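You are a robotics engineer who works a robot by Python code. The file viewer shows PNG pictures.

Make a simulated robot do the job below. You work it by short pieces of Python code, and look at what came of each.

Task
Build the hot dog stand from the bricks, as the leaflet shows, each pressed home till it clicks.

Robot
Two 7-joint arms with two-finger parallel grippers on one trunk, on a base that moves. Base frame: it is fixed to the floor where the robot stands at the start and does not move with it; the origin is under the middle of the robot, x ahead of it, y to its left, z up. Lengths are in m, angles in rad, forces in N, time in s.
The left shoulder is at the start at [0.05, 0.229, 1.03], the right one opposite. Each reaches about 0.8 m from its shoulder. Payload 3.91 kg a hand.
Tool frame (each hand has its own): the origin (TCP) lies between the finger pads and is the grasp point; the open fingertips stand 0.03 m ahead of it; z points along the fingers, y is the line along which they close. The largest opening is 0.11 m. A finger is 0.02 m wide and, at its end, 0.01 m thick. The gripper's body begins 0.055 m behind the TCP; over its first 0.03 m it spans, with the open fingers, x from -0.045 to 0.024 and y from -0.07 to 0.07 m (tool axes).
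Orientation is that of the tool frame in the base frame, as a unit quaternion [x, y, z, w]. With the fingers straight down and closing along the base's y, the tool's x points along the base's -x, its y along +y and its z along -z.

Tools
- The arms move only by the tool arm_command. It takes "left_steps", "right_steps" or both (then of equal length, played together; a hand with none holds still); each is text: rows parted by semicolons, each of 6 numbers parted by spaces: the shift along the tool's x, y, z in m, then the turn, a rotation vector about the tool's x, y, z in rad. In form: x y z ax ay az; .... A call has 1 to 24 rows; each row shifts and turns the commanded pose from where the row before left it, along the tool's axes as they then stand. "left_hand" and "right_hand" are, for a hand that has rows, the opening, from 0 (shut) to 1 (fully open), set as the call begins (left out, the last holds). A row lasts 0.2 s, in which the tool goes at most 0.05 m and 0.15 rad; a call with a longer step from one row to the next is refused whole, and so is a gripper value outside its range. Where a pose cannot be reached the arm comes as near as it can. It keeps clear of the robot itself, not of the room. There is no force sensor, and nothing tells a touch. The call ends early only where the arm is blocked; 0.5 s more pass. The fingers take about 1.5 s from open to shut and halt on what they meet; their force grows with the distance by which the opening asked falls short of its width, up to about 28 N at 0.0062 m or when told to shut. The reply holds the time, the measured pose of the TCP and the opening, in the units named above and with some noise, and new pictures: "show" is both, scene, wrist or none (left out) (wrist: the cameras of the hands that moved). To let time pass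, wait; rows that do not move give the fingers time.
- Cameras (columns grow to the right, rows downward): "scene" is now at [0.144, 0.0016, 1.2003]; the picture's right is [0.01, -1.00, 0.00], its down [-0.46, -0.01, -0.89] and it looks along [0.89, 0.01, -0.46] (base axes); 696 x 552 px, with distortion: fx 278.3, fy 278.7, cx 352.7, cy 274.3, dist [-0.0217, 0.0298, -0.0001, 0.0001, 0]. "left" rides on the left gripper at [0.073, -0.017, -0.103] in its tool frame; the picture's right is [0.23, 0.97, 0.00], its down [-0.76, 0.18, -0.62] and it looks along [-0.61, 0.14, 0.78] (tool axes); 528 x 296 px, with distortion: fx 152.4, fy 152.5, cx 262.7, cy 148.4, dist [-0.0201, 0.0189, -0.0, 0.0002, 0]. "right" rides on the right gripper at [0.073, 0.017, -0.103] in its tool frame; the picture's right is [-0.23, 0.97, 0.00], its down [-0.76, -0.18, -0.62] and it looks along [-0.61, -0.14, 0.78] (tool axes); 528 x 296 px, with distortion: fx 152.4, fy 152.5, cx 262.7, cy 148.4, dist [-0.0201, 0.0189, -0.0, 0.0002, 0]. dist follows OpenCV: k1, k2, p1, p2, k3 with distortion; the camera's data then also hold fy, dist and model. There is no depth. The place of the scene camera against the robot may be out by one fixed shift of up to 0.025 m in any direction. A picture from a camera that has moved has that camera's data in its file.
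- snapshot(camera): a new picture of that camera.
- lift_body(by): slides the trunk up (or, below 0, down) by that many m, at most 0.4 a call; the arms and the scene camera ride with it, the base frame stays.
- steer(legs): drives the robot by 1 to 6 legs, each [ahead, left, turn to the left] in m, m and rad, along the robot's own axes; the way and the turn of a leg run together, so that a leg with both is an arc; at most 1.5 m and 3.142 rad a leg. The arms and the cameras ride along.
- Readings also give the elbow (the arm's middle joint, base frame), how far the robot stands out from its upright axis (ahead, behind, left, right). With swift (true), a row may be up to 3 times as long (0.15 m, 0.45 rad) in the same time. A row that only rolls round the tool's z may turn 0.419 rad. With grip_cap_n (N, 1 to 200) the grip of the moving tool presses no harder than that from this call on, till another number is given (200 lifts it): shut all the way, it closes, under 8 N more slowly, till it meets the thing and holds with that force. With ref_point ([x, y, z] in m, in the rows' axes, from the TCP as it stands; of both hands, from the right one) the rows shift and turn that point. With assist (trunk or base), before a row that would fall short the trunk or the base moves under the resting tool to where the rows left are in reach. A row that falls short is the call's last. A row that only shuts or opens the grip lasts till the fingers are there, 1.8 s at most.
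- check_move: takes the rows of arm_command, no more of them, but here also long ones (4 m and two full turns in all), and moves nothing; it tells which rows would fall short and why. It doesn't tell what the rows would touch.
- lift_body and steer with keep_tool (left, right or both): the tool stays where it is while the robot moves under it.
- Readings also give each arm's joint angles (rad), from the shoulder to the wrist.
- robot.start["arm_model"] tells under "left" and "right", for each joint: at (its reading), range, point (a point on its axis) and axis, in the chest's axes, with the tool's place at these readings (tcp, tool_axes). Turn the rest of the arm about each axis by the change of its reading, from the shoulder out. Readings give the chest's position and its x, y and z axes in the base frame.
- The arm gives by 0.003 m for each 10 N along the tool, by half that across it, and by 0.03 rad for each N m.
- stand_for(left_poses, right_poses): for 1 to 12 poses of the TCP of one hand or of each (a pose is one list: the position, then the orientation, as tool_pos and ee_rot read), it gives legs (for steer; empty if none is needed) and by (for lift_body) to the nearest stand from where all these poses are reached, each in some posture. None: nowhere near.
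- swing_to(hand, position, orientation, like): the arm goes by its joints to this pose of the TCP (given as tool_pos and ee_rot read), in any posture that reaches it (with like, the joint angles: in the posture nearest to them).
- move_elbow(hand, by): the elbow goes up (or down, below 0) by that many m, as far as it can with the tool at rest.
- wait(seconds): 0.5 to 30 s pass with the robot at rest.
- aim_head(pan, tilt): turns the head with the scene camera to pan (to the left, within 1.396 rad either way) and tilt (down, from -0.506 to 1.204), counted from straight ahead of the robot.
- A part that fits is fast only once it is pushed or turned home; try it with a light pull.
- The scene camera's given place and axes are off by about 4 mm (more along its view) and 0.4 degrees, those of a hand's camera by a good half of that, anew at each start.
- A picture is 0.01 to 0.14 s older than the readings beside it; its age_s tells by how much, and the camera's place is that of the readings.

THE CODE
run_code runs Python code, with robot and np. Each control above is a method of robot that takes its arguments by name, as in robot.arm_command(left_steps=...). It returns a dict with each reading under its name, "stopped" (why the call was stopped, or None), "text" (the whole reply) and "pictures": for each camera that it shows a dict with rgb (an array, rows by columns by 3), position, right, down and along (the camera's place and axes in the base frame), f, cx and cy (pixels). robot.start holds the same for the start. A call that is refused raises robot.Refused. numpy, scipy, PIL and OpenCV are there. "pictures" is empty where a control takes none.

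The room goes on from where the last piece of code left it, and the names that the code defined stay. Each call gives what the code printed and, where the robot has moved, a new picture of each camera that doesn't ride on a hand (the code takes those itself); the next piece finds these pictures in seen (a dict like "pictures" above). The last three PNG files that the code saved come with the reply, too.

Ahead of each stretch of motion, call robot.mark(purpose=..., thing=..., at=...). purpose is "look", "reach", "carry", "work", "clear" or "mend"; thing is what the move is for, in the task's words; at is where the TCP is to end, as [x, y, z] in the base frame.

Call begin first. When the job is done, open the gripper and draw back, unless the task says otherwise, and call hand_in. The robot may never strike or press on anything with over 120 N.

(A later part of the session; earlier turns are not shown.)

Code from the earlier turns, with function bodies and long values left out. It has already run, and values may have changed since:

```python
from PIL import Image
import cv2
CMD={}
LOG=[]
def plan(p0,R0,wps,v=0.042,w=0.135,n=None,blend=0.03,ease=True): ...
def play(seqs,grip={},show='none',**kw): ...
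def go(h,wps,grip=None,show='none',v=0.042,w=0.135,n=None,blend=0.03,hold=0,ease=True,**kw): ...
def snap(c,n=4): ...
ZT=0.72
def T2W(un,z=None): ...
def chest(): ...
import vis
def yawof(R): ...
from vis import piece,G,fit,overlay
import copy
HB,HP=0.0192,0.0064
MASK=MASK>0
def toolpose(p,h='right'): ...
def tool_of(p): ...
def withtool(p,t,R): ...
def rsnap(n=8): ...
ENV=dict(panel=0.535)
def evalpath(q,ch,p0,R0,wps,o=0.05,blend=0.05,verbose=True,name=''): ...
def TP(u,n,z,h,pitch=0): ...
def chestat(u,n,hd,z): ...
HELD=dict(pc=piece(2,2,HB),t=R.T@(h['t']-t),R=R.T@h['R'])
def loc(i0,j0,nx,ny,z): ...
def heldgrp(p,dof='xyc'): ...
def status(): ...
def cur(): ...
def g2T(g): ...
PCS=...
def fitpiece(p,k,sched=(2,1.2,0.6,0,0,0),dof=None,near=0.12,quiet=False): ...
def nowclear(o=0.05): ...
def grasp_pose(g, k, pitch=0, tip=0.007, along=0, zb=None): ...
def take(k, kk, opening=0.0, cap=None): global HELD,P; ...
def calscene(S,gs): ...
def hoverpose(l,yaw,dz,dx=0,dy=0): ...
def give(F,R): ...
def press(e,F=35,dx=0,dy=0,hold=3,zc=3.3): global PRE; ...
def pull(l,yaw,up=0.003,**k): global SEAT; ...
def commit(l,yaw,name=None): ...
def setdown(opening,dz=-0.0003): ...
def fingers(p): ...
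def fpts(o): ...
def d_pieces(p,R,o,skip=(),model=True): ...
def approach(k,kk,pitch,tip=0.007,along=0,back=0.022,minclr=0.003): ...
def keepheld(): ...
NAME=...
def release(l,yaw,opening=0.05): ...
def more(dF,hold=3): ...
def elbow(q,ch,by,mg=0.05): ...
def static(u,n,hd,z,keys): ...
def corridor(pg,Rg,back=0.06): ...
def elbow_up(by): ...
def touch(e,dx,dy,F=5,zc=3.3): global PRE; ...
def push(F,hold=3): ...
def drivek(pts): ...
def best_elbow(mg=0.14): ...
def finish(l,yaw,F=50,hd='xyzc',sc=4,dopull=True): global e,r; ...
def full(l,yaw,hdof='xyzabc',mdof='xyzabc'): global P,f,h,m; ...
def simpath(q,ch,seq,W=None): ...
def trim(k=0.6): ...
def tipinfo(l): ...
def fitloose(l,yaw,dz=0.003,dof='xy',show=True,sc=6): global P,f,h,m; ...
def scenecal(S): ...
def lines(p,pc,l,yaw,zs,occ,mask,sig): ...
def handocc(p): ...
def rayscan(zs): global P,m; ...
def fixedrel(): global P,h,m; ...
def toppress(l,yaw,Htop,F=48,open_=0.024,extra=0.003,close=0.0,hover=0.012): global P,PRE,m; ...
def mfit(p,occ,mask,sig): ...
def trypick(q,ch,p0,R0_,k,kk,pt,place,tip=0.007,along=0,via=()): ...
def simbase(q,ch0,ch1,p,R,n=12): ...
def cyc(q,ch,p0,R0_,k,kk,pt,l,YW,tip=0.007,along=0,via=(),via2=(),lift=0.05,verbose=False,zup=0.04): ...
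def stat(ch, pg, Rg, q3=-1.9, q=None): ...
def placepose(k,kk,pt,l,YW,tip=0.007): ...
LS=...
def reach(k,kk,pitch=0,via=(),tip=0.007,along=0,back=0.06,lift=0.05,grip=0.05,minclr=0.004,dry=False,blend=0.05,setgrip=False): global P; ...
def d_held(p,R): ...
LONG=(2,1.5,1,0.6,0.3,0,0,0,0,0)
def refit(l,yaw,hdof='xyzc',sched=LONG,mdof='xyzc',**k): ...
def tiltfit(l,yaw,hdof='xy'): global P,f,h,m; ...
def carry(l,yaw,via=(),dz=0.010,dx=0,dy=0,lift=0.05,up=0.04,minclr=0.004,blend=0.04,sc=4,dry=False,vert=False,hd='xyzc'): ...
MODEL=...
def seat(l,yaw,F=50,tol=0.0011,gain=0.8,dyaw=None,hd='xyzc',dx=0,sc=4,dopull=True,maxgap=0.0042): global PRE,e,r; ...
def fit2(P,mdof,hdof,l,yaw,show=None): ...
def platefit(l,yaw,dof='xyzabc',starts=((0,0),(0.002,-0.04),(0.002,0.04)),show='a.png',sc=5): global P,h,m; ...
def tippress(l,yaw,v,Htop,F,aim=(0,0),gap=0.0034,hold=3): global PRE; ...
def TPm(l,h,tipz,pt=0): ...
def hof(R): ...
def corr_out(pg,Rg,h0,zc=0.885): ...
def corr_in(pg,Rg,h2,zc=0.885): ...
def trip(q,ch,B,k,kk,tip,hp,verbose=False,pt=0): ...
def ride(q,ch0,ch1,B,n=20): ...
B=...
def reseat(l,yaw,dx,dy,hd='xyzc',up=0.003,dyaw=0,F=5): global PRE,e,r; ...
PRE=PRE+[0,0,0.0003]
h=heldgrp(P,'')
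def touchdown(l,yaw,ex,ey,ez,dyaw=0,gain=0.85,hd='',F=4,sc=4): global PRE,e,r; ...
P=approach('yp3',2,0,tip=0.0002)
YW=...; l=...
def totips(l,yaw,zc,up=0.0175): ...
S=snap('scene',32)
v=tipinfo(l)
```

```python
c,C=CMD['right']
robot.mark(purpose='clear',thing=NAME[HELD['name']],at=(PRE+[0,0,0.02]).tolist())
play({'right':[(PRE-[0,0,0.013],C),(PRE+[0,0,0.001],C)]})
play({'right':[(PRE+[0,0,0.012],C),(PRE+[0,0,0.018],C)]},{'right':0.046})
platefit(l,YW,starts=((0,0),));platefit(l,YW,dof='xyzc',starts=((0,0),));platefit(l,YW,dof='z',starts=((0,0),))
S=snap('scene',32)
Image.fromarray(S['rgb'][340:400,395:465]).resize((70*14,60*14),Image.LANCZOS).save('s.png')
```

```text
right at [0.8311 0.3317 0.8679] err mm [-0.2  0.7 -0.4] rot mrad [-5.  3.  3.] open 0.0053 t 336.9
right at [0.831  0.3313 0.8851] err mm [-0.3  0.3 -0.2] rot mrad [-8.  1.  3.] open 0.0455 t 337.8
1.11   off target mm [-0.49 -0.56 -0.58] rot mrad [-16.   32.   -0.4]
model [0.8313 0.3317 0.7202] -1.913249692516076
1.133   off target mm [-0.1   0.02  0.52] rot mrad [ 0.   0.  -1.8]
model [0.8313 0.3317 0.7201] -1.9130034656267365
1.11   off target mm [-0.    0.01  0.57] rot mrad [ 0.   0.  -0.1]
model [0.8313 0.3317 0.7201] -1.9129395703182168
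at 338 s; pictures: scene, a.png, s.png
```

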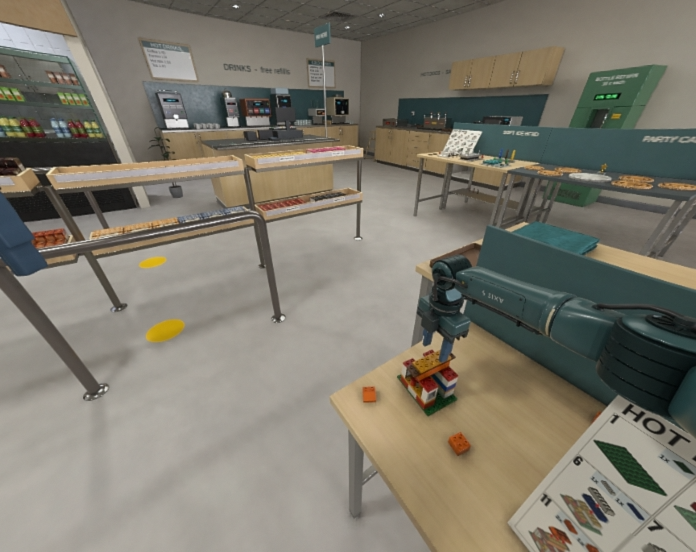

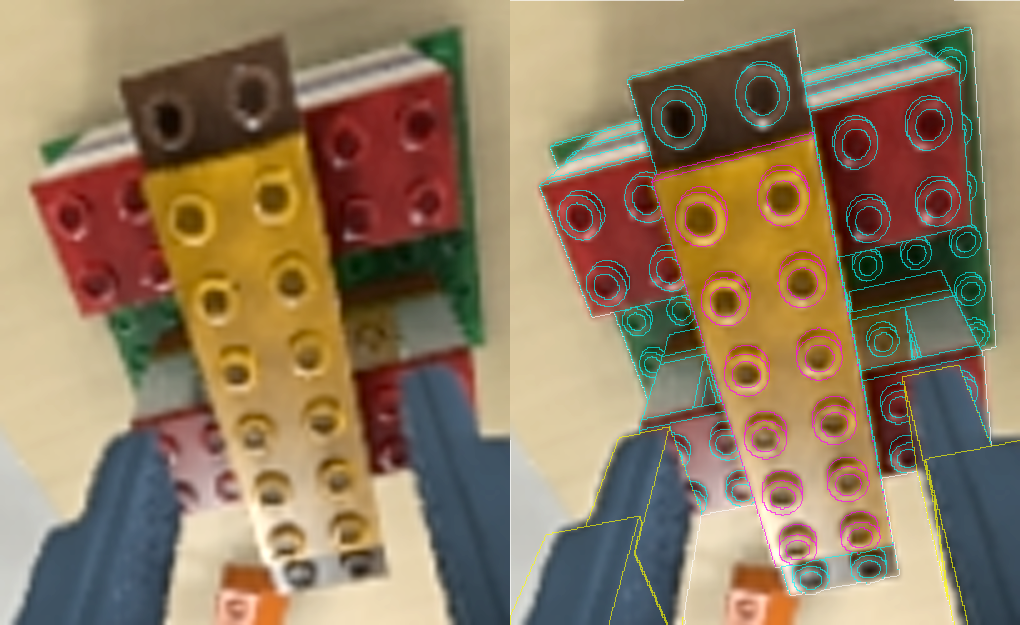

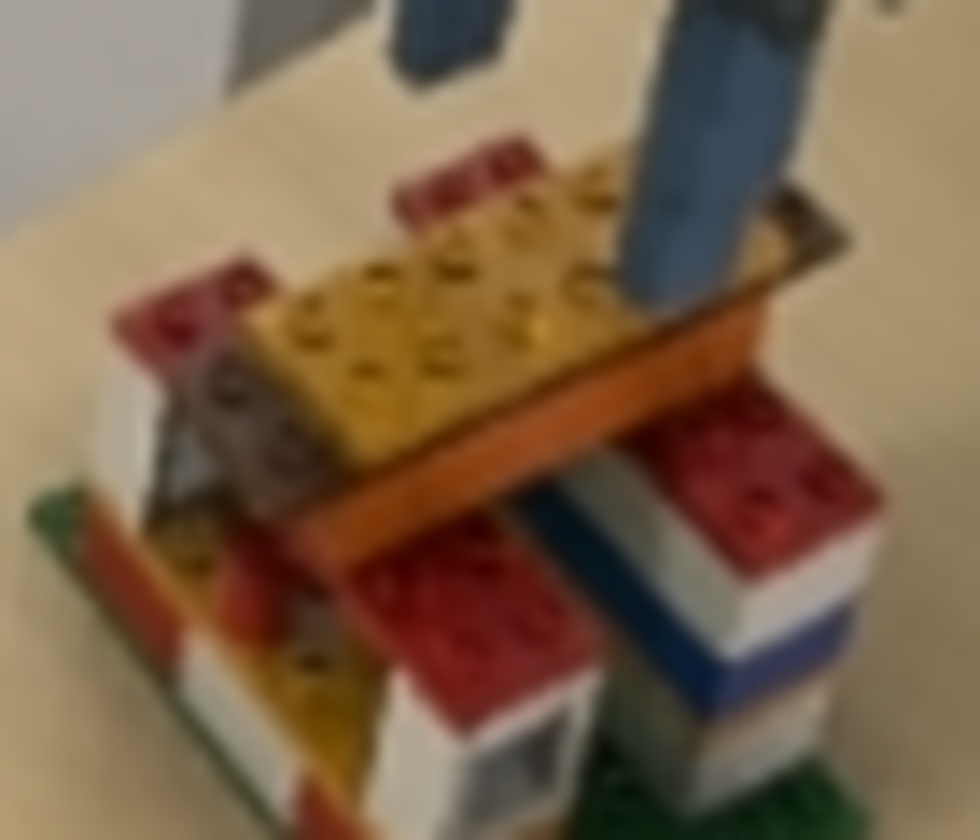

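```python
commit(l,YW)
ZR=5*HP+4*HB
LS.update({'slope2':(loc(3,4,2,2,ZR),np.pi/2),'o22':(loc(3,2,2,2,ZR),0),'slope1':(loc(3,0,2,2,ZR),-np.pi/2)})
q0,ch0,p0,R0_=cur();print(ch0[0][2],p0)
for u,n,hd,z in[(0.24,-0.281,60,1.2),(0.24,-0.281,60,1.225),(0.30,-0.281,60,1.2),(0.30,-0.281,60,1.225),(0.34,-0.281,60,1.225),(0.28,-0.281,55,1.2)]:
    dz=z-ch0[0][2];p1=p0+[0,0,dz];ch=chestat(u,n,hd,z);q,e_,cm=simbase(q0,(ch0[0]+[0,0,dz],ch0[1]),ch,p1,R0_,n=24);print((u,n,hd,z),np.round(q,2),round(e_,4),round(cm,3))
    qs=q
    for pt in(0,10,20):
        q_,B_,s,C,e_=cyc(qs,ch,p1,R0_,'slope2',0,pt,*LS['slope2'],tip=0.004,via=[TP(0.27,0.40,0.89,-120,pt/2)],via2=[TP(0.27,0.40,0.89,-50,pt)],lift=0.0,zup=0.025);print('   ',s,np.round(q_,2),round(hof(B_[1])))
        if pt==10: q,B=q_,B_
    for k,kk in[('o22',1),('slope1',2)]:
        q,B,s,C,e_=cyc(q,ch,*B,k,kk,0,*LS[k],tip=0.005,lift=0.04,zup=0.03);print('   ',s,np.round(q,2),round(hof(B[1])))
```

```text
1.1975 [0.8313 0.331  0.8853]
(0.24, -0.281, 60, 1.2) [ 1.17  1.42 -1.55  2.03 -1.8   1.26  1.83] 0.0 0.075
    slope2 k0 p0: err 0 clr [25, 13, 96, 6] j4 0.40 q4end 1.90 q3 -1.65 [ 1.21  1.4  -1.65  1.9  -1.79  1.17 -1.42] -8
    slope2 k0 p10: err 0 clr [31, 15, 99, 7] j4 0.47 q4end 2.01 q3 -1.62 [ 1.15  1.38 -1.62  2.01 -2.03  1.25 -1.22] -8
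    slope2 k0 p20: err 0 clr [33, 18, 101, 8] j4 0.39 q4end 2.08 q3 -1.65 [ 1.13  1.34 -1.65  2.08 -2.25  1.35 -1.05] -8
    o22 k1 p0: err 0 clr [68, 254, 64, 260] j4 0.26 q4end 2.00 q3 -1.62 [ 1.16  1.39 -1.62  2.   -1.84  1.2  -1.3 ] -8
    slope1 k2 p0: err 0 clr [91, 237, 211, 277] j4 0.37 q4end 2.08 q3 -1.62 [ 1.14  1.36 -1.62  2.08 -1.89  1.21 -1.18] -8
(0.24, -0.281, 60, 1.225) [ 1.17  1.42 -1.55  2.03 -1.8   1.26  1.83] 0.0 0.099
    slope2 k0 p0: err 4 clr [14, 13, 96, 6] j4 0.10 q4end 1.86 q3 -1.69 [ 1.18  1.36 -1.69  1.86 -1.81  1.11 -1.41] -8
    slope2 k0 p10: err 0 clr [27, 15, 99, 7] j4 0.31 q4end 1.96 q3 -1.67 [ 1.13  1.35 -1.67  1.96 -2.06  1.18 -1.2 ] -8
    slope2 k0 p20: err 0 clr [35, 18, 101, 8] j4 0.36 q4end 2.04 q3 -1.71 [ 1.12  1.3  -1.71  2.04 -2.29  1.3  -1.02] -8
    o22 k1 p0: err 0 clr [73, 258, 64, 260] j4 0.33 q4end 1.95 q3 -1.67 [ 1.14  1.35 -1.67  1.95 -1.87  1.13 -1.29] -8
    slope1 k2 p0: err 0 clr [110, 243, 211, 277] j4 0.41 q4end 2.04 q3 -1.67 [ 1.12  1.33 -1.67  2.04 -1.93  1.15 -1.17] -8
(0.3, -0.281, 60, 1.2) [ 1.2   1.23 -1.53  1.89 -1.79  1.32  1.87] 0.0 0.075
    slope2 k0 p0: err 0 clr [32, 13, 96, 6] j4 0.54 q4end 1.76 q3 -1.60 [ 1.21  1.22 -1.6   1.76 -1.77  1.24 -1.38] -8
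    slope2 k0 p10: err 0 clr [30, 15, 99, 7] j4 0.59 q4end 1.86 q3 -1.61 [ 1.2   1.19 -1.61  1.86 -1.99  1.31 -1.2 ] -8
    slope2 k0 p20: err 0 clr [23, 18, 101, 8] j4 0.54 q4end 1.93 q3 -1.67 [ 1.21  1.15 -1.67  1.93 -2.19  1.4  -1.04] -8
    o22 k1 p0: err 0 clr [52, 240, 64, 260] j4 0.32 q4end 1.85 q3 -1.60 [ 1.2   1.2  -1.6   1.85 -1.81  1.25 -1.27] -8
    slope1 k2 p0: err 0 clr [80, 237, 211, 277] j4 0.53 q4end 1.93 q3 -1.59 [ 1.18  1.17 -1.59  1.93 -1.85  1.27 -1.16] -8
(0.3, -0.281, 60, 1.225) [ 1.2   1.23 -1.53  1.89 -1.79  1.32  1.87] 0.0 0.099
    slope2 k0 p0: err 0 clr [24, 13, 96, 6] j4 0.33 q4end 1.72 q3 -1.63 [ 1.17  1.19 -1.63  1.72 -1.79  1.18 -1.38] -8
    slope2 k0 p10: err 0 clr [25, 15, 99, 7] j4 0.41 q4end 1.82 q3 -1.65 [ 1.17  1.17 -1.65  1.82 -2.02  1.25 -1.19] -8
    slope2 k0 p20: err 0 clr [23, 18, 101, 8] j4 0.37 q4end 1.89 q3 -1.71 [ 1.19  1.12 -1.71  1.89 -2.22  1.34 -1.02] -8
    o22 k1 p0: err 0 clr [57, 246, 64, 260] j4 0.38 q4end 1.81 q3 -1.64 [ 1.17  1.17 -1.64  1.81 -1.84  1.19 -1.27] -8
    slope1 k2 p0: err 0 clr [98, 243, 211, 277] j4 0.57 q4end 1.89 q3 -1.63 [ 1.16  1.15 -1.63  1.89 -1.89  1.21 -1.16] -8
(0.34, -0.281, 60, 1.225) [ 1.23  1.1  -1.52  1.77 -1.78  1.35  1.87] 0.0 0.099
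    slope2 k0 p0: err 0 clr [26, 13, 96, 6] j4 0.37 q4end 1.61 q3 -1.60 [ 1.19  1.07 -1.6   1.61 -1.78  1.21 -1.38] -8
    slope2 k0 p10: err 0 clr [24, 15, 99, 7] j4 0.40 q4end 1.70 q3 -1.65 [ 1.2   1.05 -1.65  1.7  -1.99  1.27 -1.2 ] -8
    slope2 k0 p20: err 0 clr [15, 18, 101, 8] j4 0.29 q4end 1.77 q3 -1.72 [ 1.23  1.   -1.72  1.77 -2.18  1.35 -1.03] -8
    o22 k1 p0: err 0 clr [49, 243, 64, 260] j4 0.44 q4end 1.70 q3 -1.63 [ 1.2   1.05 -1.63  1.7  -1.81  1.22 -1.27] -8
    slope1 k2 p0: err 0 clr [94, 243, 211, 277] j4 0.69 q4end 1.77 q3 -1.62 [ 1.18  1.03 -1.62  1.77 -1.86  1.24 -1.16] -8
(0.28, -0.281, 55, 1.2) [ 1.22  1.15 -1.54  1.87 -1.79  1.34  1.84] 0.0 0.075
    slope2 k0 p0: err 0 clr [19, 13, 96, 6] j4 0.43 q4end 1.74 q3 -1.60 [ 1.22  1.14 -1.6   1.74 -1.78  1.26 -1.41] -8
    slope2 k0 p10: err 0 clr [19, 15, 99, 7] j4 0.50 q4end 1.84 q3 -1.63 [ 1.23  1.12 -1.63  1.84 -1.99  1.31 -1.23] -8
    slope2 k0 p20: err 0 clr [15, 18, 101, 8] j4 0.48 q4end 1.92 q3 -1.70 [ 1.25  1.08 -1.7   1.92 -2.19  1.4  -1.07] -8
    o22 k1 p0: err 0 clr [53, 247, 64, 260] j4 0.34 q4end 1.83 q3 -1.62 [ 1.23  1.12 -1.62  1.83 -1.81  1.27 -1.3 ] -8
    slope1 k2 p0: err 0 clr [78, 244, 211, 277] j4 0.55 q4end 1.91 q3 -1.62 [ 1.21  1.1  -1.62  1.91 -1.86  1.29 -1.19] -8
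at 338 s; pictures: none, as the robot has not moved
```

```python
print(ENV)
t_,R_=tool_of(P)
def rayw(p,uv):
    D=vis.camrays(p,4)[int((uv[1]+.5)*4),int((uv[0]+.5)*4)].astype(float);return vis.camR(p)@D
for uv in[(426,195),(117,234),(385,155),(146,193)]:
    d=R_.T@rayw(P,uv);o=R_.T@(P['position']-t_)
    print(uv,'on z=-0.055',np.round((o+d*(-0.055-o[2])/d[2])*1e3,1),'on x=0.024',np.round((o+d*(0.024-o[0])/d[0])*1e3,1))
# panel's foot line in the picture over the second red plate and the blue brick
ids=[p['id'] for p in LOG if p['cam']=='right' and p['st']['time'] in(199.5,265.8)];print(ids)
ims=[]
for i in ids[:2]:
    p=withtool(LOG[i],*toolpose(LOG[i]));im=cv2.resize(p['rgb'],None,fx=2,fy=2,interpolation=cv2.INTER_CUBIC)
    X=np.array([T2W([u_,0.546],ZT) for u_ in np.arange(0.1,0.7,0.02)]);c_=(X-p['position'])@vis.camR(p);uv=vis.projc(p,c_[c_[:,2]>0.03])
    for a in uv: cv2.circle(im,tuple(int(round(x)) for x in(a+.5)*2-.5),1,(255,0,255),-1)
    ims.append(im)
Image.fromarray(np.vstack(ims)).save('a.png')
```

```text
{'panel': 0.546}
(426, 195) on z=-0.055 [-12.8  83.7 -55. ] on x=0.024 [ 24.   55.1 -75.2]
(117, 234) on z=-0.055 [ -15.7 -109.3  -55. ] on x=0.024 [ 24.  -52.4 -76. ]
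(385, 155) on z=-0.055 [ 21.6  56.6 -55. ] on x=0.024 [ 24.   54.7 -57.2]
(146, 193) on z=-0.055 [ 21.3 -56.6 -55. ] on x=0.024 [ 24.  -52.7 -57.5]
[121, 179]
at 338 s; pictures: a.png
```

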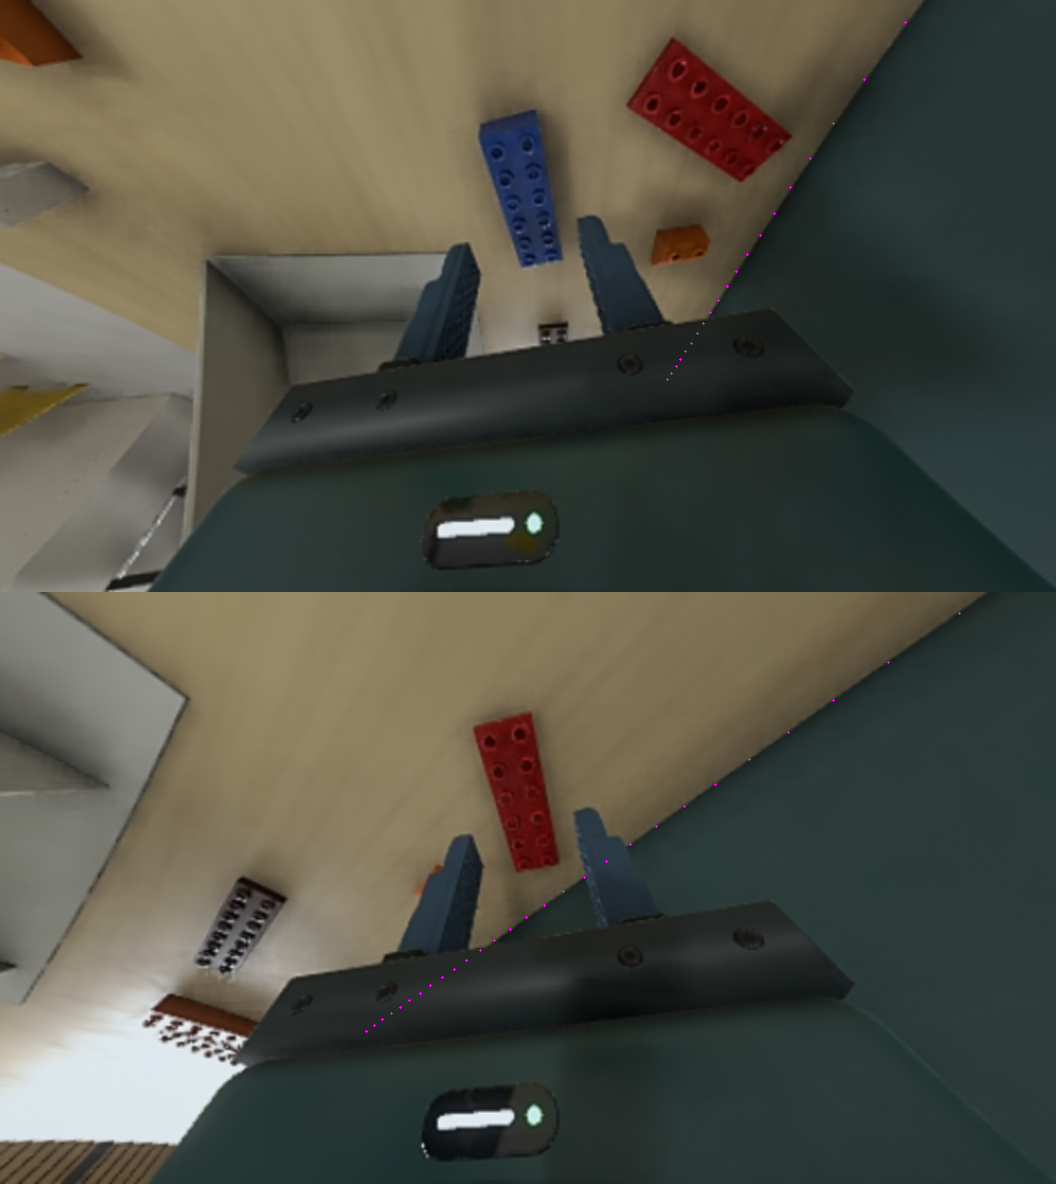

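```python
robot.mark(purpose='reach',thing=NAME['slope2'],at=grasp_pose(PCS['slope2'],0,0,0.004)[0].tolist())
r_=drivek([(0.30,-0.282,60)]);print(r_['stopped'])
def slopegrasp(k,kk,tip=0.0045,xoff=-0.002,side=0):
    # xoff: pad centre along the slope's own x
    p,R=grasp_pose(PCS[k],kk,0,tip);return p+PCS[k]['R']@np.array([xoff,side,0]),R
pg,Rg=slopegrasp('slope2',0,side=-0.004);p0,R0_=CMD['right']
W_=[TP(0.17,0.28,0.905,-165),TP(0.31,0.43,0.875,-108),(pg+[0,0,0.05]+T2W([0,-0.008],0)-T2W([0,0],0),Rg)]
q,inf=evalpath(*cur(),W_,blend=0.06,name='to');evalpath(q,chest(),*W_[-1],[(pg+[0,0,0.025],Rg),(pg,Rg)],name='down')
print([d_pieces(*s,0.052) for s in inf['seq'][:12]])
```

```text
base [ 0.3036 -0.2824] 1.1997 60.033914384257265 hand [0.1267 0.218 ] 0.8843 172.26881132584248 t 342.8
t 342.8 err [0. 0. 0.] [0. 0. 0.] q [1.206, 1.22, -1.538, 1.881, -1.791, 1.318, 1.873] chest [0.3037, 0.2612, 1.1997]
clear now (armL,armP,handL,handP) [ 95. 242. 209. 229.]
None
to err 0 0 clr(armL,armP,handL,handP) [69. 25. 94. 18.] lim j4 0.64 q [ 0.93  1.45 -1.7   0.91 -1.1   0.94 -1.29] dq 0.14
down err 0 0 clr(armL,armP,handL,handP) [ 33.  17. 107.  10.] lim j4 0.59 q [ 0.8   1.26 -1.7   0.62 -0.91  0.91 -1.45] dq 0.10
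[{}, {}, {}, {}, {}, {}, {}, {}, {}, {}, {}, {}]
at 343 s; pictures: scene
```

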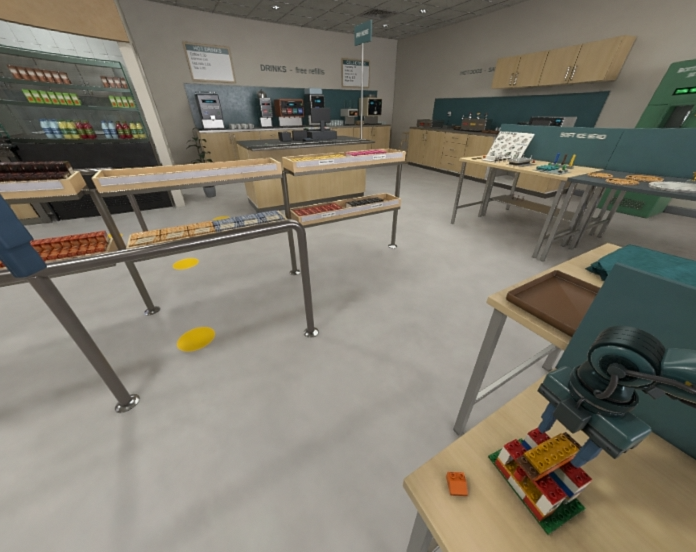

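```python
go('right',W_,blend=0.06,grip=0.052);status();nowclear()
P=rsnap(12);fitpiece(P,'slope2',sched=LONG)
Image.fromarray(overlay(P,[PCS['slope2']],sc=9,pad=10)).save('a.png')
Image.fromarray(P['rgb']).resize((1056,592),Image.LANCZOS).save('b.png')
```

```text
right at [ 1.0099 -0.0089  0.8047] err mm [-1.9 -1.1  0.2] rot mrad [-1.  2. -3.] open 0.0515 t 346.2
t 346.2 err [-1.9 -1.1  0.2] [-1.  2. -3.] q [0.855, 1.456, -1.599, 0.915, -1.129, 0.953, -1.279] chest [0.3037, 0.2614, 1.1997]
clear now (armL,armP,handL,handP) [ 69.  25. 104.  20.]
slope2 [0.4217 0.4781] 4.3 z 0.7200 cost 0.76 step 0.2
at 346 s; pictures: scene, a.png, b.png
```

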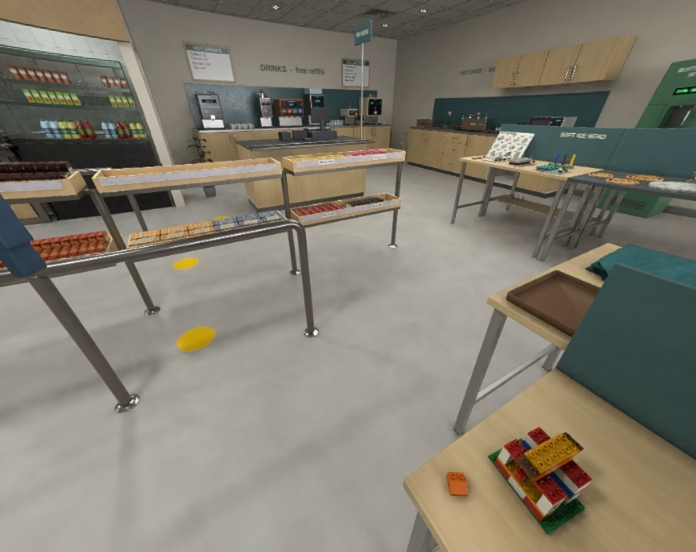

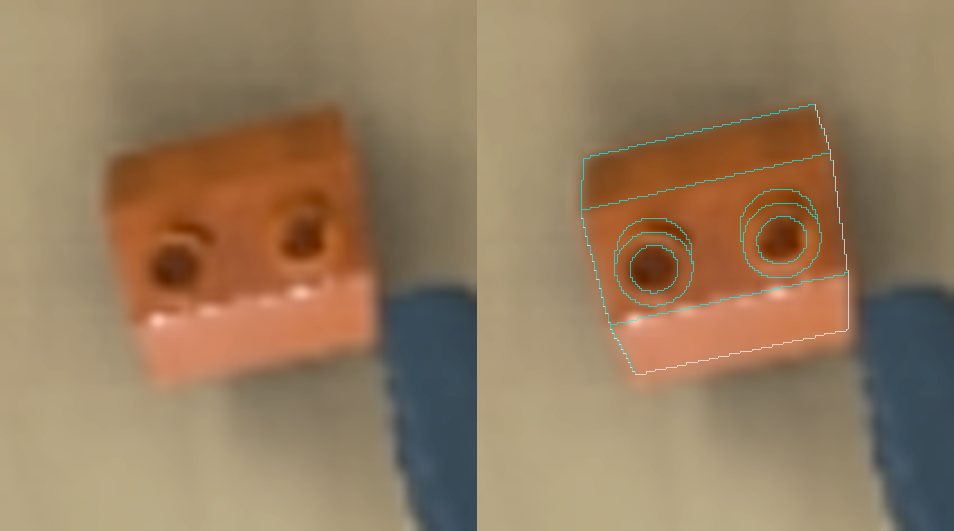

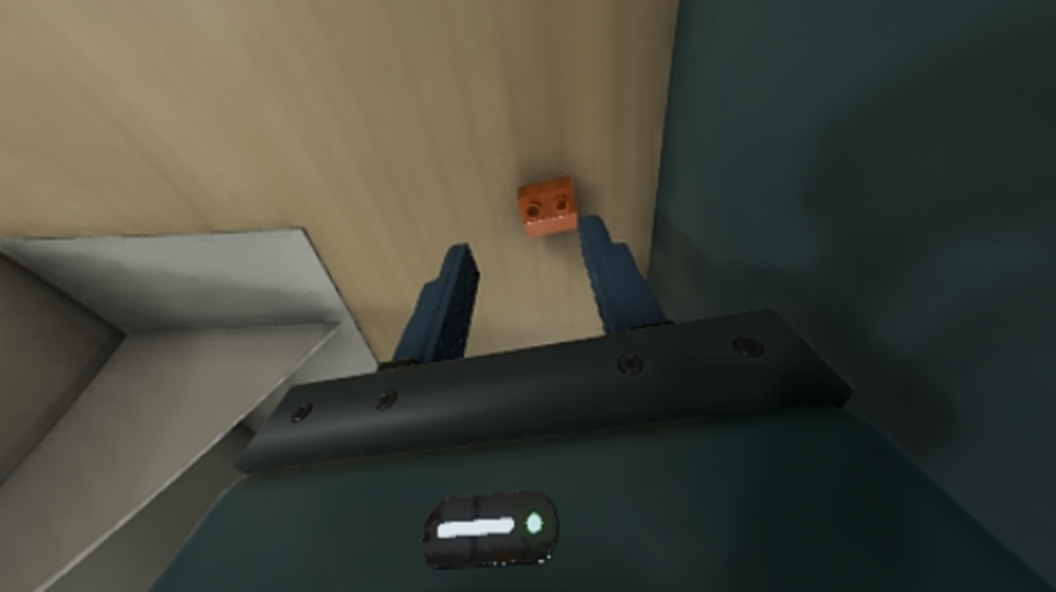

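```python
res=[]
for lip in(0.0034,0.005,0.0064,0.008):
    vis.G['lip']=lip;g_=copy.deepcopy(PCS['slope2']);g_['dof']='xyc';ff=fit(P,[g_,fingers(P)],MASK,sched=(0.6,0,0,0,0,0));res.append((ff['cost'],lip));print(lip,ff['cost'],g2T(g_))
vis.G['lip']=min(res)[1];fitpiece(P,'slope2',sched=(0.6,0,0,0,0,0))
pg,Rg=slopegrasp('slope2',0,side=-0.0035)
w=[(pg+[0,0,0.024],Rg),(pg,Rg)];_,inf=evalpath(*cur(),w,blend=0.01)
dd=min(min(d_pieces(*s,0.0515).values(),default=99) for s in plan(*CMD['right'],w,v=0.004,blend=0.012));print('finger room',dd)
assert dd>4 and inf['C'].min()>0.008
go('right',w,v=0.02,blend=0.012);status();nowclear()
P=rsnap(12);fitpiece(P,'slope2',sched=(1,0.5,0,0,0,0,0));t_,R_=tool_of(P);print('in tool',R_.T@(PCS['slope2']['t']-t_)*1e3)
Image.fromarray(overlay(P,[PCS['slope2']],sc=8,pad=12)).save('a.png')
```

```text
0.0034 0.7635827627824475 (array([0.4217, 0.4781]), 4.3)
0.005 0.7301841805760133 (array([0.4217, 0.4781]), 4.3)
0.0064 0.696278499739548 (array([0.4216, 0.4781]), 4.4)
0.008 0.6825677523023251 (array([0.4214, 0.4781]), 4.7)
slope2 [0.4214 0.4781] 4.7 z 0.7200 cost 0.68 step 0.24
 err 0 0 clr(armL,armP,handL,handP) [ 31.  17. 107.  10.] lim j4 0.58 q [ 0.74  1.26 -1.6   0.62 -0.96  0.93 -1.45] dq 0.10
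finger room 6.6
right at [ 1.0169 -0.0107  0.7547] err mm [-2.5  0.   0.2] rot mrad [-1.  4. -2.] open 0.0515 t 347.4
t 347.4 err [-2.5  0.   0.2] [-1.  4. -2.] q [0.787, 1.262, -1.689, 0.623, -0.913, 0.916, -1.459] chest [0.3035, 0.2623, 1.2002]
clear now (armL,armP,handL,handP) [ 33.  17. 105.  12.]
slope2 [0.4205 0.4782] 4.5 z 0.7200 cost 0.67 step 0.03
in tool [-0.6683  6.3467 34.6752]
at 347 s; pictures: scene, a.png
```

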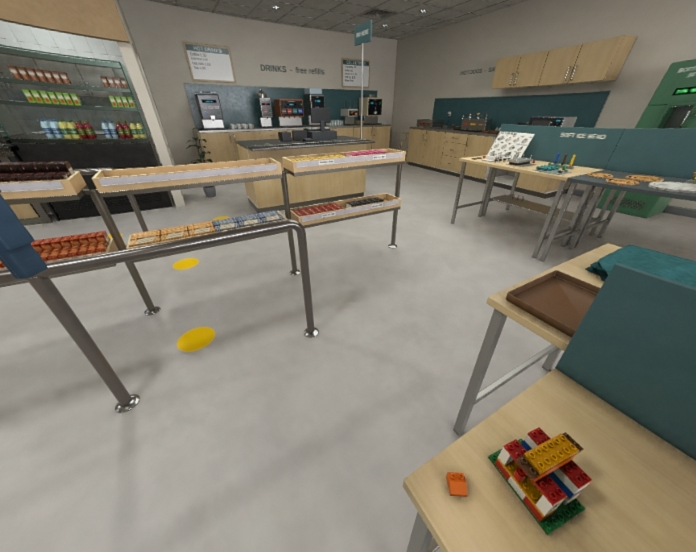

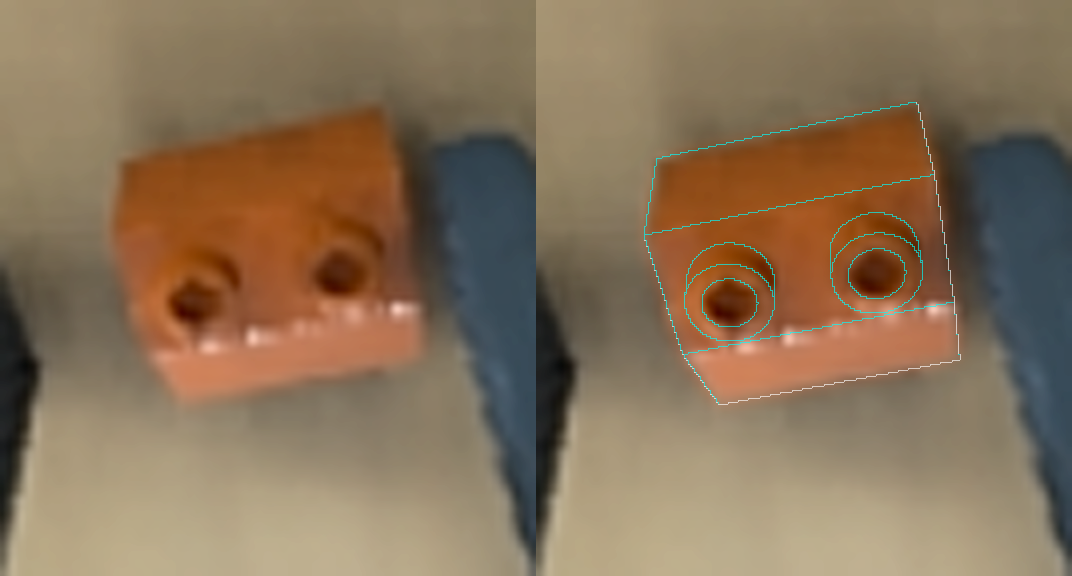

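```python
take('slope2',0)
t_,R_=tool_of(P)
for dof in('xyc','xyzc'):
    hh=heldgrp(P,dof);fit(P,[hh,fingers(P)],MASK,sched=(0.6,0,0,0,0,0,0));print(dof,R_.T@(hh['t']-t_)*1e3,yawof((R_@HELD['R']).T@hh['R'])*1e3)
l,YW=LS['slope2']
VIA=[TP(0.30,0.41,0.875,-65)]
p0,R0_=CMD['right'];VIA=[(p0+[0,0,0.05]+T2W([-0.005,-0.008],0)-T2W([0,0],0),R0_)]+VIA
carry(l,YW,via=VIA,lift=0,up=0.025,blend=0.05,dry=True)
```

```text
right at [ 1.017  -0.0107  0.7547] err mm [-2.4  0.   0.2] rot mrad [-1.  4. -2.] open 0.0306 t 348.1
slope2 [0.4216 0.4721] 5.1 z 0.7200 cost 0.64 step 0.43
yaw vs hand mrad 9.1
in tool [-1.3   0.06 34.7 ]
xyc [-1.3063  0.0599 34.7023] 7.206239234547945
xyzc [-1.9369 -0.0665 35.8507] 9.48022139007275
carry err 0 0 clr(armL,armP,handL,handP) [41. 18. 89. 12.] lim j4 0.65 q [ 1.22  1.22 -1.58  1.77 -1.76  1.27 -1.38] dq 0.12
h -7.524316427548731 room at seat {'M:o26': 13.3, 'M:brown': 7.3, 'M:yp3': 3.3}
load room on the way {} fingers {} leaflet 123 panel 56
at 348 s; pictures: scene, a.png
```

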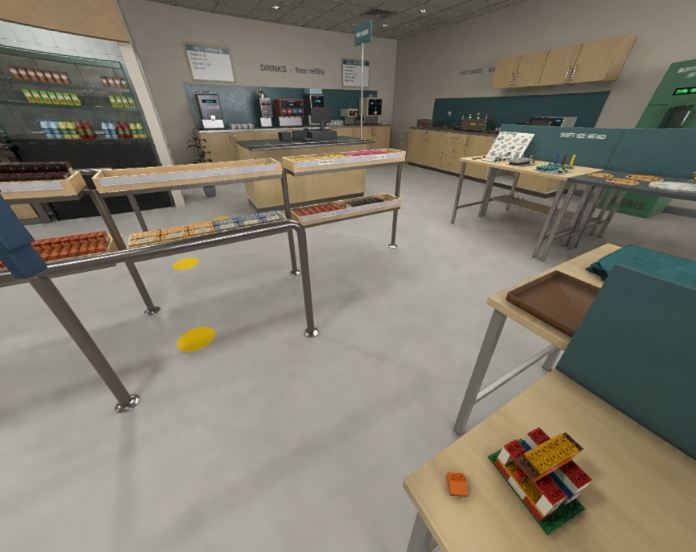

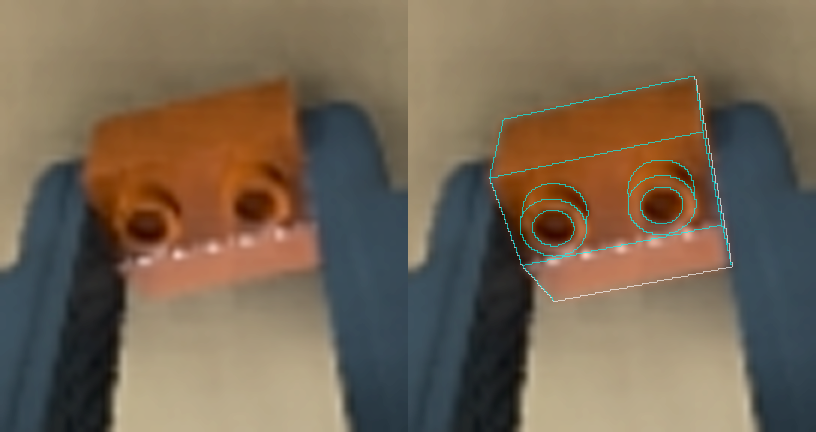

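```python
HELD['t']=np.array([-0.00137,0.00008,0.0348])
e,r=carry(l,YW,via=VIA,lift=0,up=0.025,blend=0.05,dz=0.009,hd='',sc=4)
fit2(P,'xyzabc','',l,YW);fit2(P,'xyzc','xyzc',l,YW);
```

```text
carry err 0 0 clr(armL,armP,handL,handP) [41. 18. 89. 12.] lim j4 0.65 q [ 1.22  1.22 -1.58  1.77 -1.76  1.27 -1.38] dq 0.12
h -7.524316427548731 room at seat {'M:o26': 13.4, 'M:brown': 7.4, 'M:yp3': 3.3}
load room on the way {} fingers {} leaflet 123 panel 56
right at [0.8587 0.3207 0.8733] err mm [-1.4 -0.8  0.7] rot mrad [-3.  4.  0.] open 0.0308 t 351.4
t 351.4 err [-1.4 -0.8  0.7] [-3.  4.  0.] q [1.192, 1.215, -1.545, 1.766, -1.768, 1.286, -1.384] chest [0.3035, 0.2622, 1.2001]
model [0.8283 0.3319 0.7201] yaw -1.9158 | held in tool [-1.37  0.08 34.8 ] | cost 0.76 step 0.01
   off target mm [0.51 1.72 9.63] rot mrad [-2.3 -4.1  3.2]
xyzabc  cost 0.745 tilt [-2.4 -5.3 -0. ]   off target mm [0.71 1.66 9.6 ] rot mrad [0.1 1.2 2.9]
xyzc xyzc cost 0.747 tilt [0. 0. 0.]   off target mm [0.41 2.39 8.2 ] rot mrad [-2.3 -4.1 15.2]
at 351 s; pictures: scene, a.png
```

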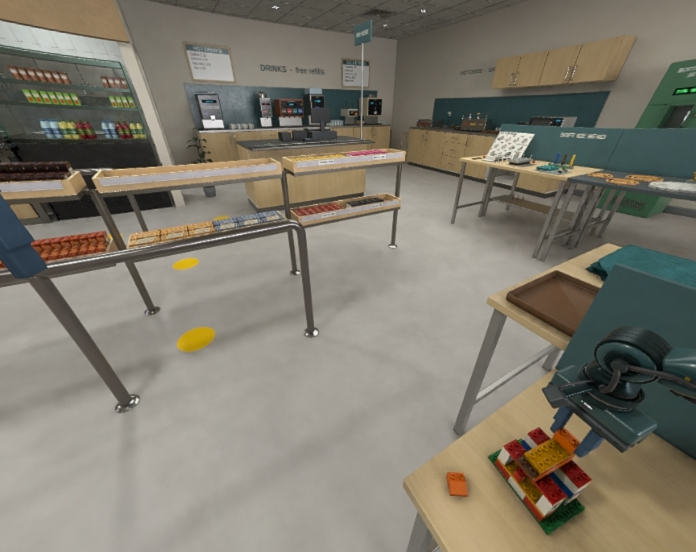

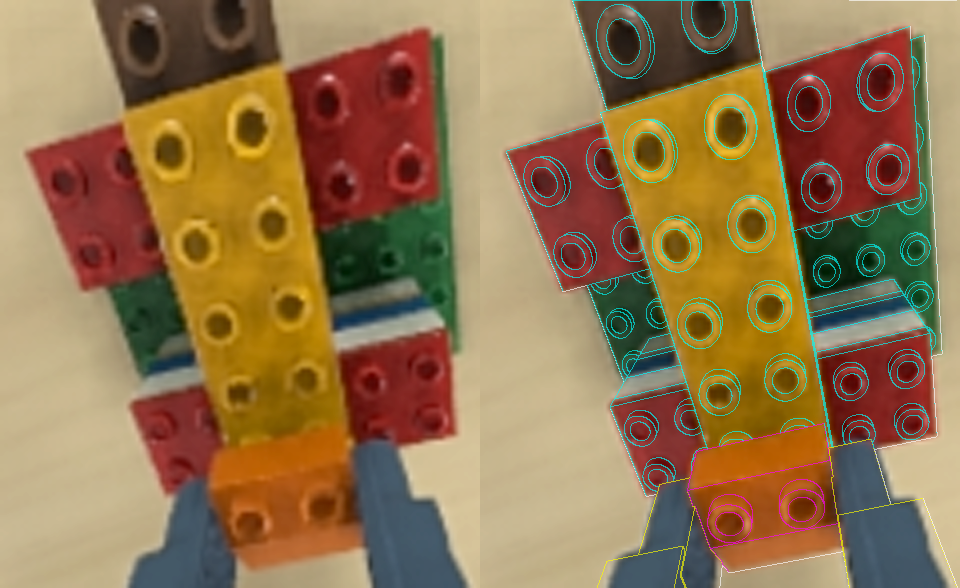

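```python
touchdown(l,YW,0.6,1.85,9.4,gain=0.8);fit2(P,'xyzc','xyzc',l,YW);status()
```

```text
right at [0.8571 0.3231 0.8668] err mm [-1.8  0.6  1.5] rot mrad [-3.  4. -2.] open 0.0308 t 352.3
model [0.8281 0.3331 0.7193] yaw -1.9162 | held in tool [-1.37  0.08 34.8 ] | cost 0.80 step 0.0
   off target mm [-0.21  0.01  3.9 ] rot mrad [-2.3 -4.1  1.6]
xyzabc  cost 0.780 tilt [-2.1 -4.4 -0. ]   off target mm [-0.05 -0.03  3.87] rot mrad [-0.2  0.4  1.4]
xyzc xyzc cost 0.786 tilt [0. 0. 0.]   off target mm [-0.24  1.    2.03] rot mrad [-2.3 -4.1 19. ]
t 352.3 err [-1.8  0.6  1.5] [-3.  4. -2.] q [1.182, 1.204, -1.548, 1.758, -1.775, 1.272, -1.377] chest [0.3032, 0.2622, 1.2002]
at 352 s; pictures: scene, a.png
```

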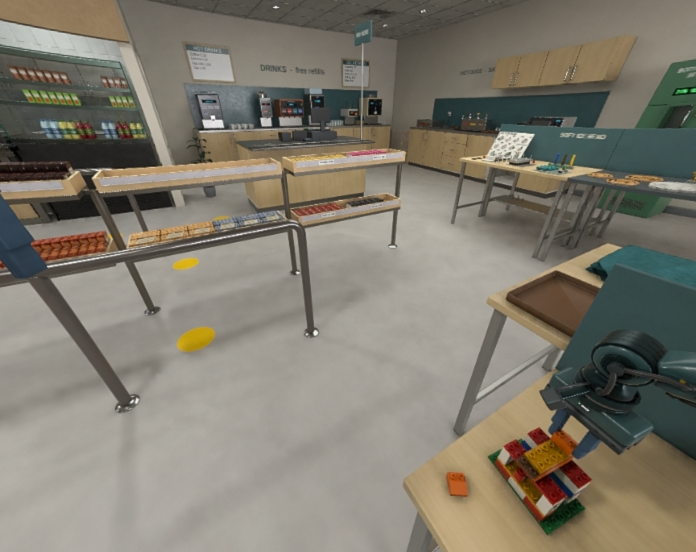

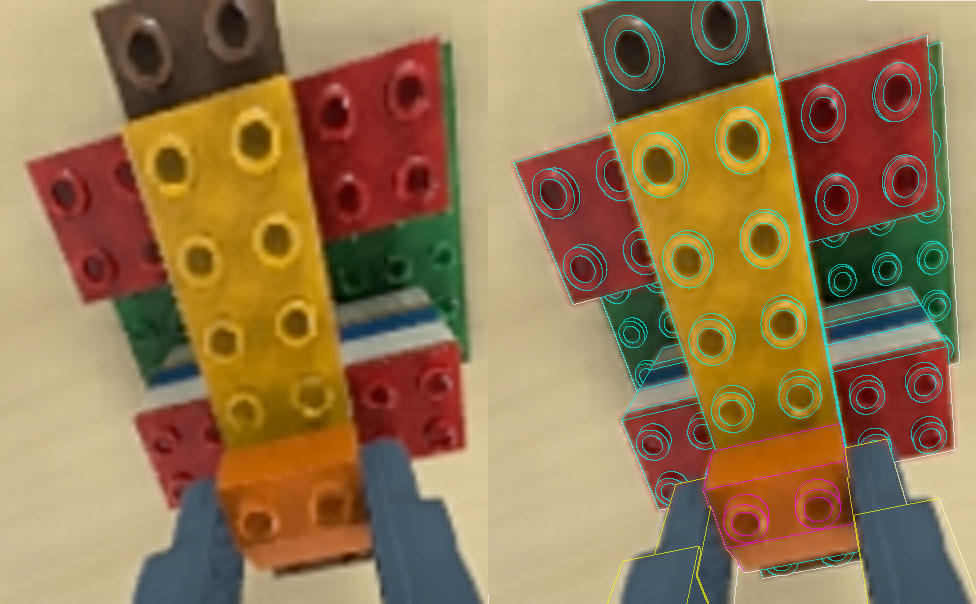

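```python
e,r=refit(l,YW,hdof='xy');h0=tool_of(P)[1].T@(h['t']-tool_of(P)[0]);g0=e[2]
robot.mark(purpose='work',thing=NAME[HELD['name']],at=hoverpose(l,YW,0)[0].tolist())
push(48,hold=3);e,r=refit(l,YW,hdof='xy',show=True,sc=4);print('image shift in hand',(tool_of(P)[1].T@(h['t']-tool_of(P)[0])-h0)*1e3,'drop',(g0-e[2])*1e3)
status()
```

```text
model [0.8281 0.3331 0.7193] yaw -1.9162 | held in tool [-1.17  0.45 34.8 ] | cost 0.76 step 0.0
   off target mm [-0.58 -0.19  3.9 ] rot mrad [-2.3 -4.1  1.7]
right at [0.8577 0.3232 0.8639] err mm [-1.2  0.8 11.8] rot mrad [-1.  1. -2.] open 0.0308 t 353.6
model [0.8288 0.3331 0.7199] yaw -1.9154 | held in tool [-1.19  0.36 34.8 ] | cost 0.79 step 0.0
   off target mm [-0.59 -0.18  0.36] rot mrad [-0.7 -1.8  0.8]
image shift in hand [-0.0171 -0.0928  0.0011] drop 3.543266940489204
t 353.6 err [-1.2  0.8 11.8] [-1.  1. -2.] q [1.171, 1.199, -1.548, 1.747, -1.78, 1.26, -1.382] chest [0.3015, 0.2602, 1.1997]
at 354 s; pictures: scene, a.png
```

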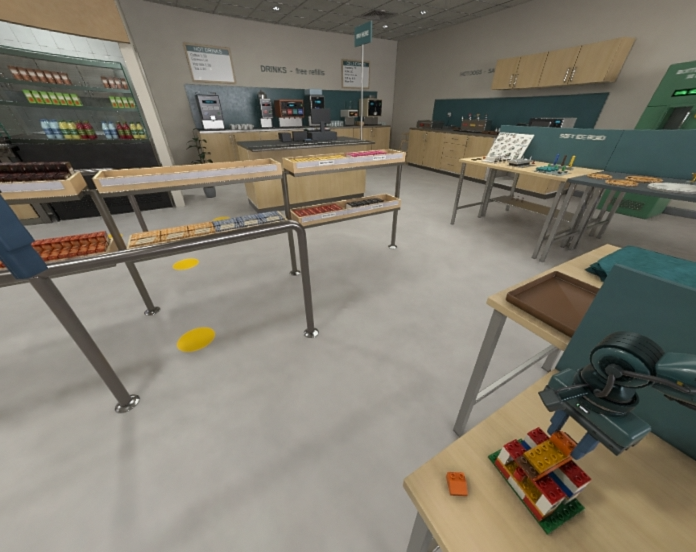

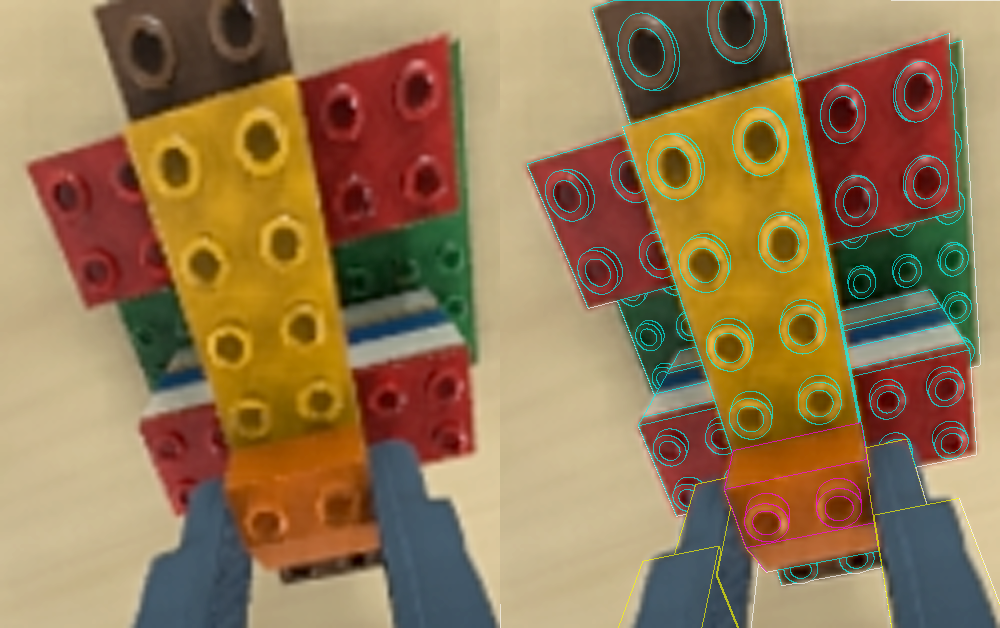

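```python
M0=copy.deepcopy(MODEL)
e,r=pull(l,YW,0.0035,hdof='xy',show=True,sc=4);tiltfit(l,YW);MODEL=M0
```

```text
right at [0.8582 0.323  0.8674] err mm [-0.7  0.5  0. ] rot mrad [-7.  2.  0.] open 0.0308 t 354.6
model [0.8292 0.3326 0.7234] yaw -1.9137 | held in tool [-1.18  0.36 34.8 ] | cost 0.83 step 0.01
   off target mm [-0.7  -0.22  0.44] rot mrad [ 0.4 -7.7  1.1]
   off target mm [-0.36 -0.24  0.35] rot mrad [1.8 6.4 0. ]
cost 0.75 model [0.8287 0.3315 0.7235] tilt [ -1.4 -14.1  -0. ] gap along ray -0.23 seat lifted 3.5
at 355 s; pictures: scene, a.png
```

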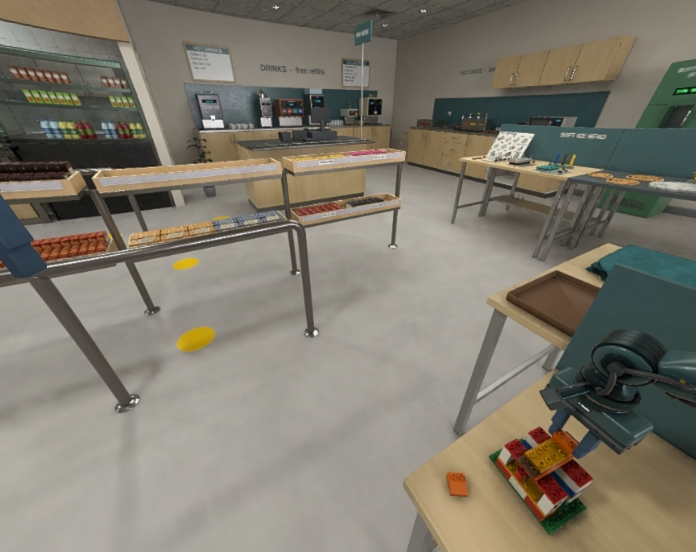

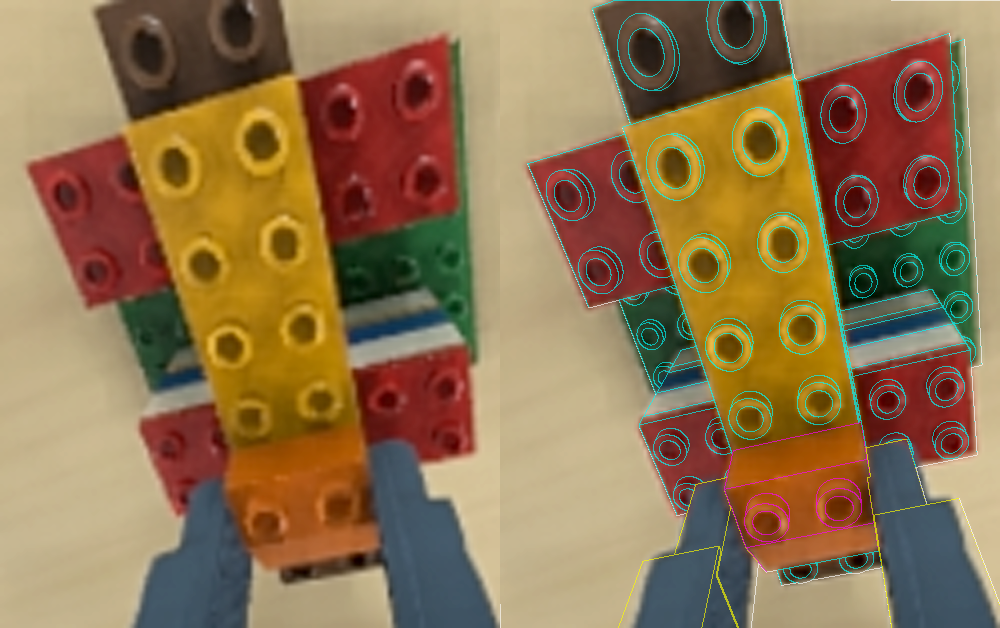

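```python
release(l,YW,0.046)
reach('o22',1,0,tip=0.006,lift=0.035,via=[TP(0.24,0.19,0.88,-12)],back=0.05,blend=0.04,dry=True)
```

```text
right at [0.8581 0.3244 0.8646] err mm [-0.8  1.9  1. ] rot mrad [-5.  2. -2.] open 0.0308 t 355.0
right at [0.8581 0.3245 0.8648] err mm [-0.8  2.   1.2] rot mrad [-5.  2.  0.] open 0.0454 t 355.6
to o22 err 0 0 clr(armL,armP,handL,handP) [ 75. 242.  70. 248.] lim j4 0.32 q [ 0.95  1.5  -1.74  2.16 -2.12  0.97 -1.01] dq 0.07
down err 0 0 clr(armL,armP,handL,handP) [ 52. 256.  64. 330.] lim j4 0.37 q [ 0.88  1.39 -1.79  2.03 -2.2   0.87 -0.96] dq 0.05
h -13.784908384068709 {'o22': 9.4}
room on the way {'M:slope2': 8.9}
at 356 s; pictures: scene
```

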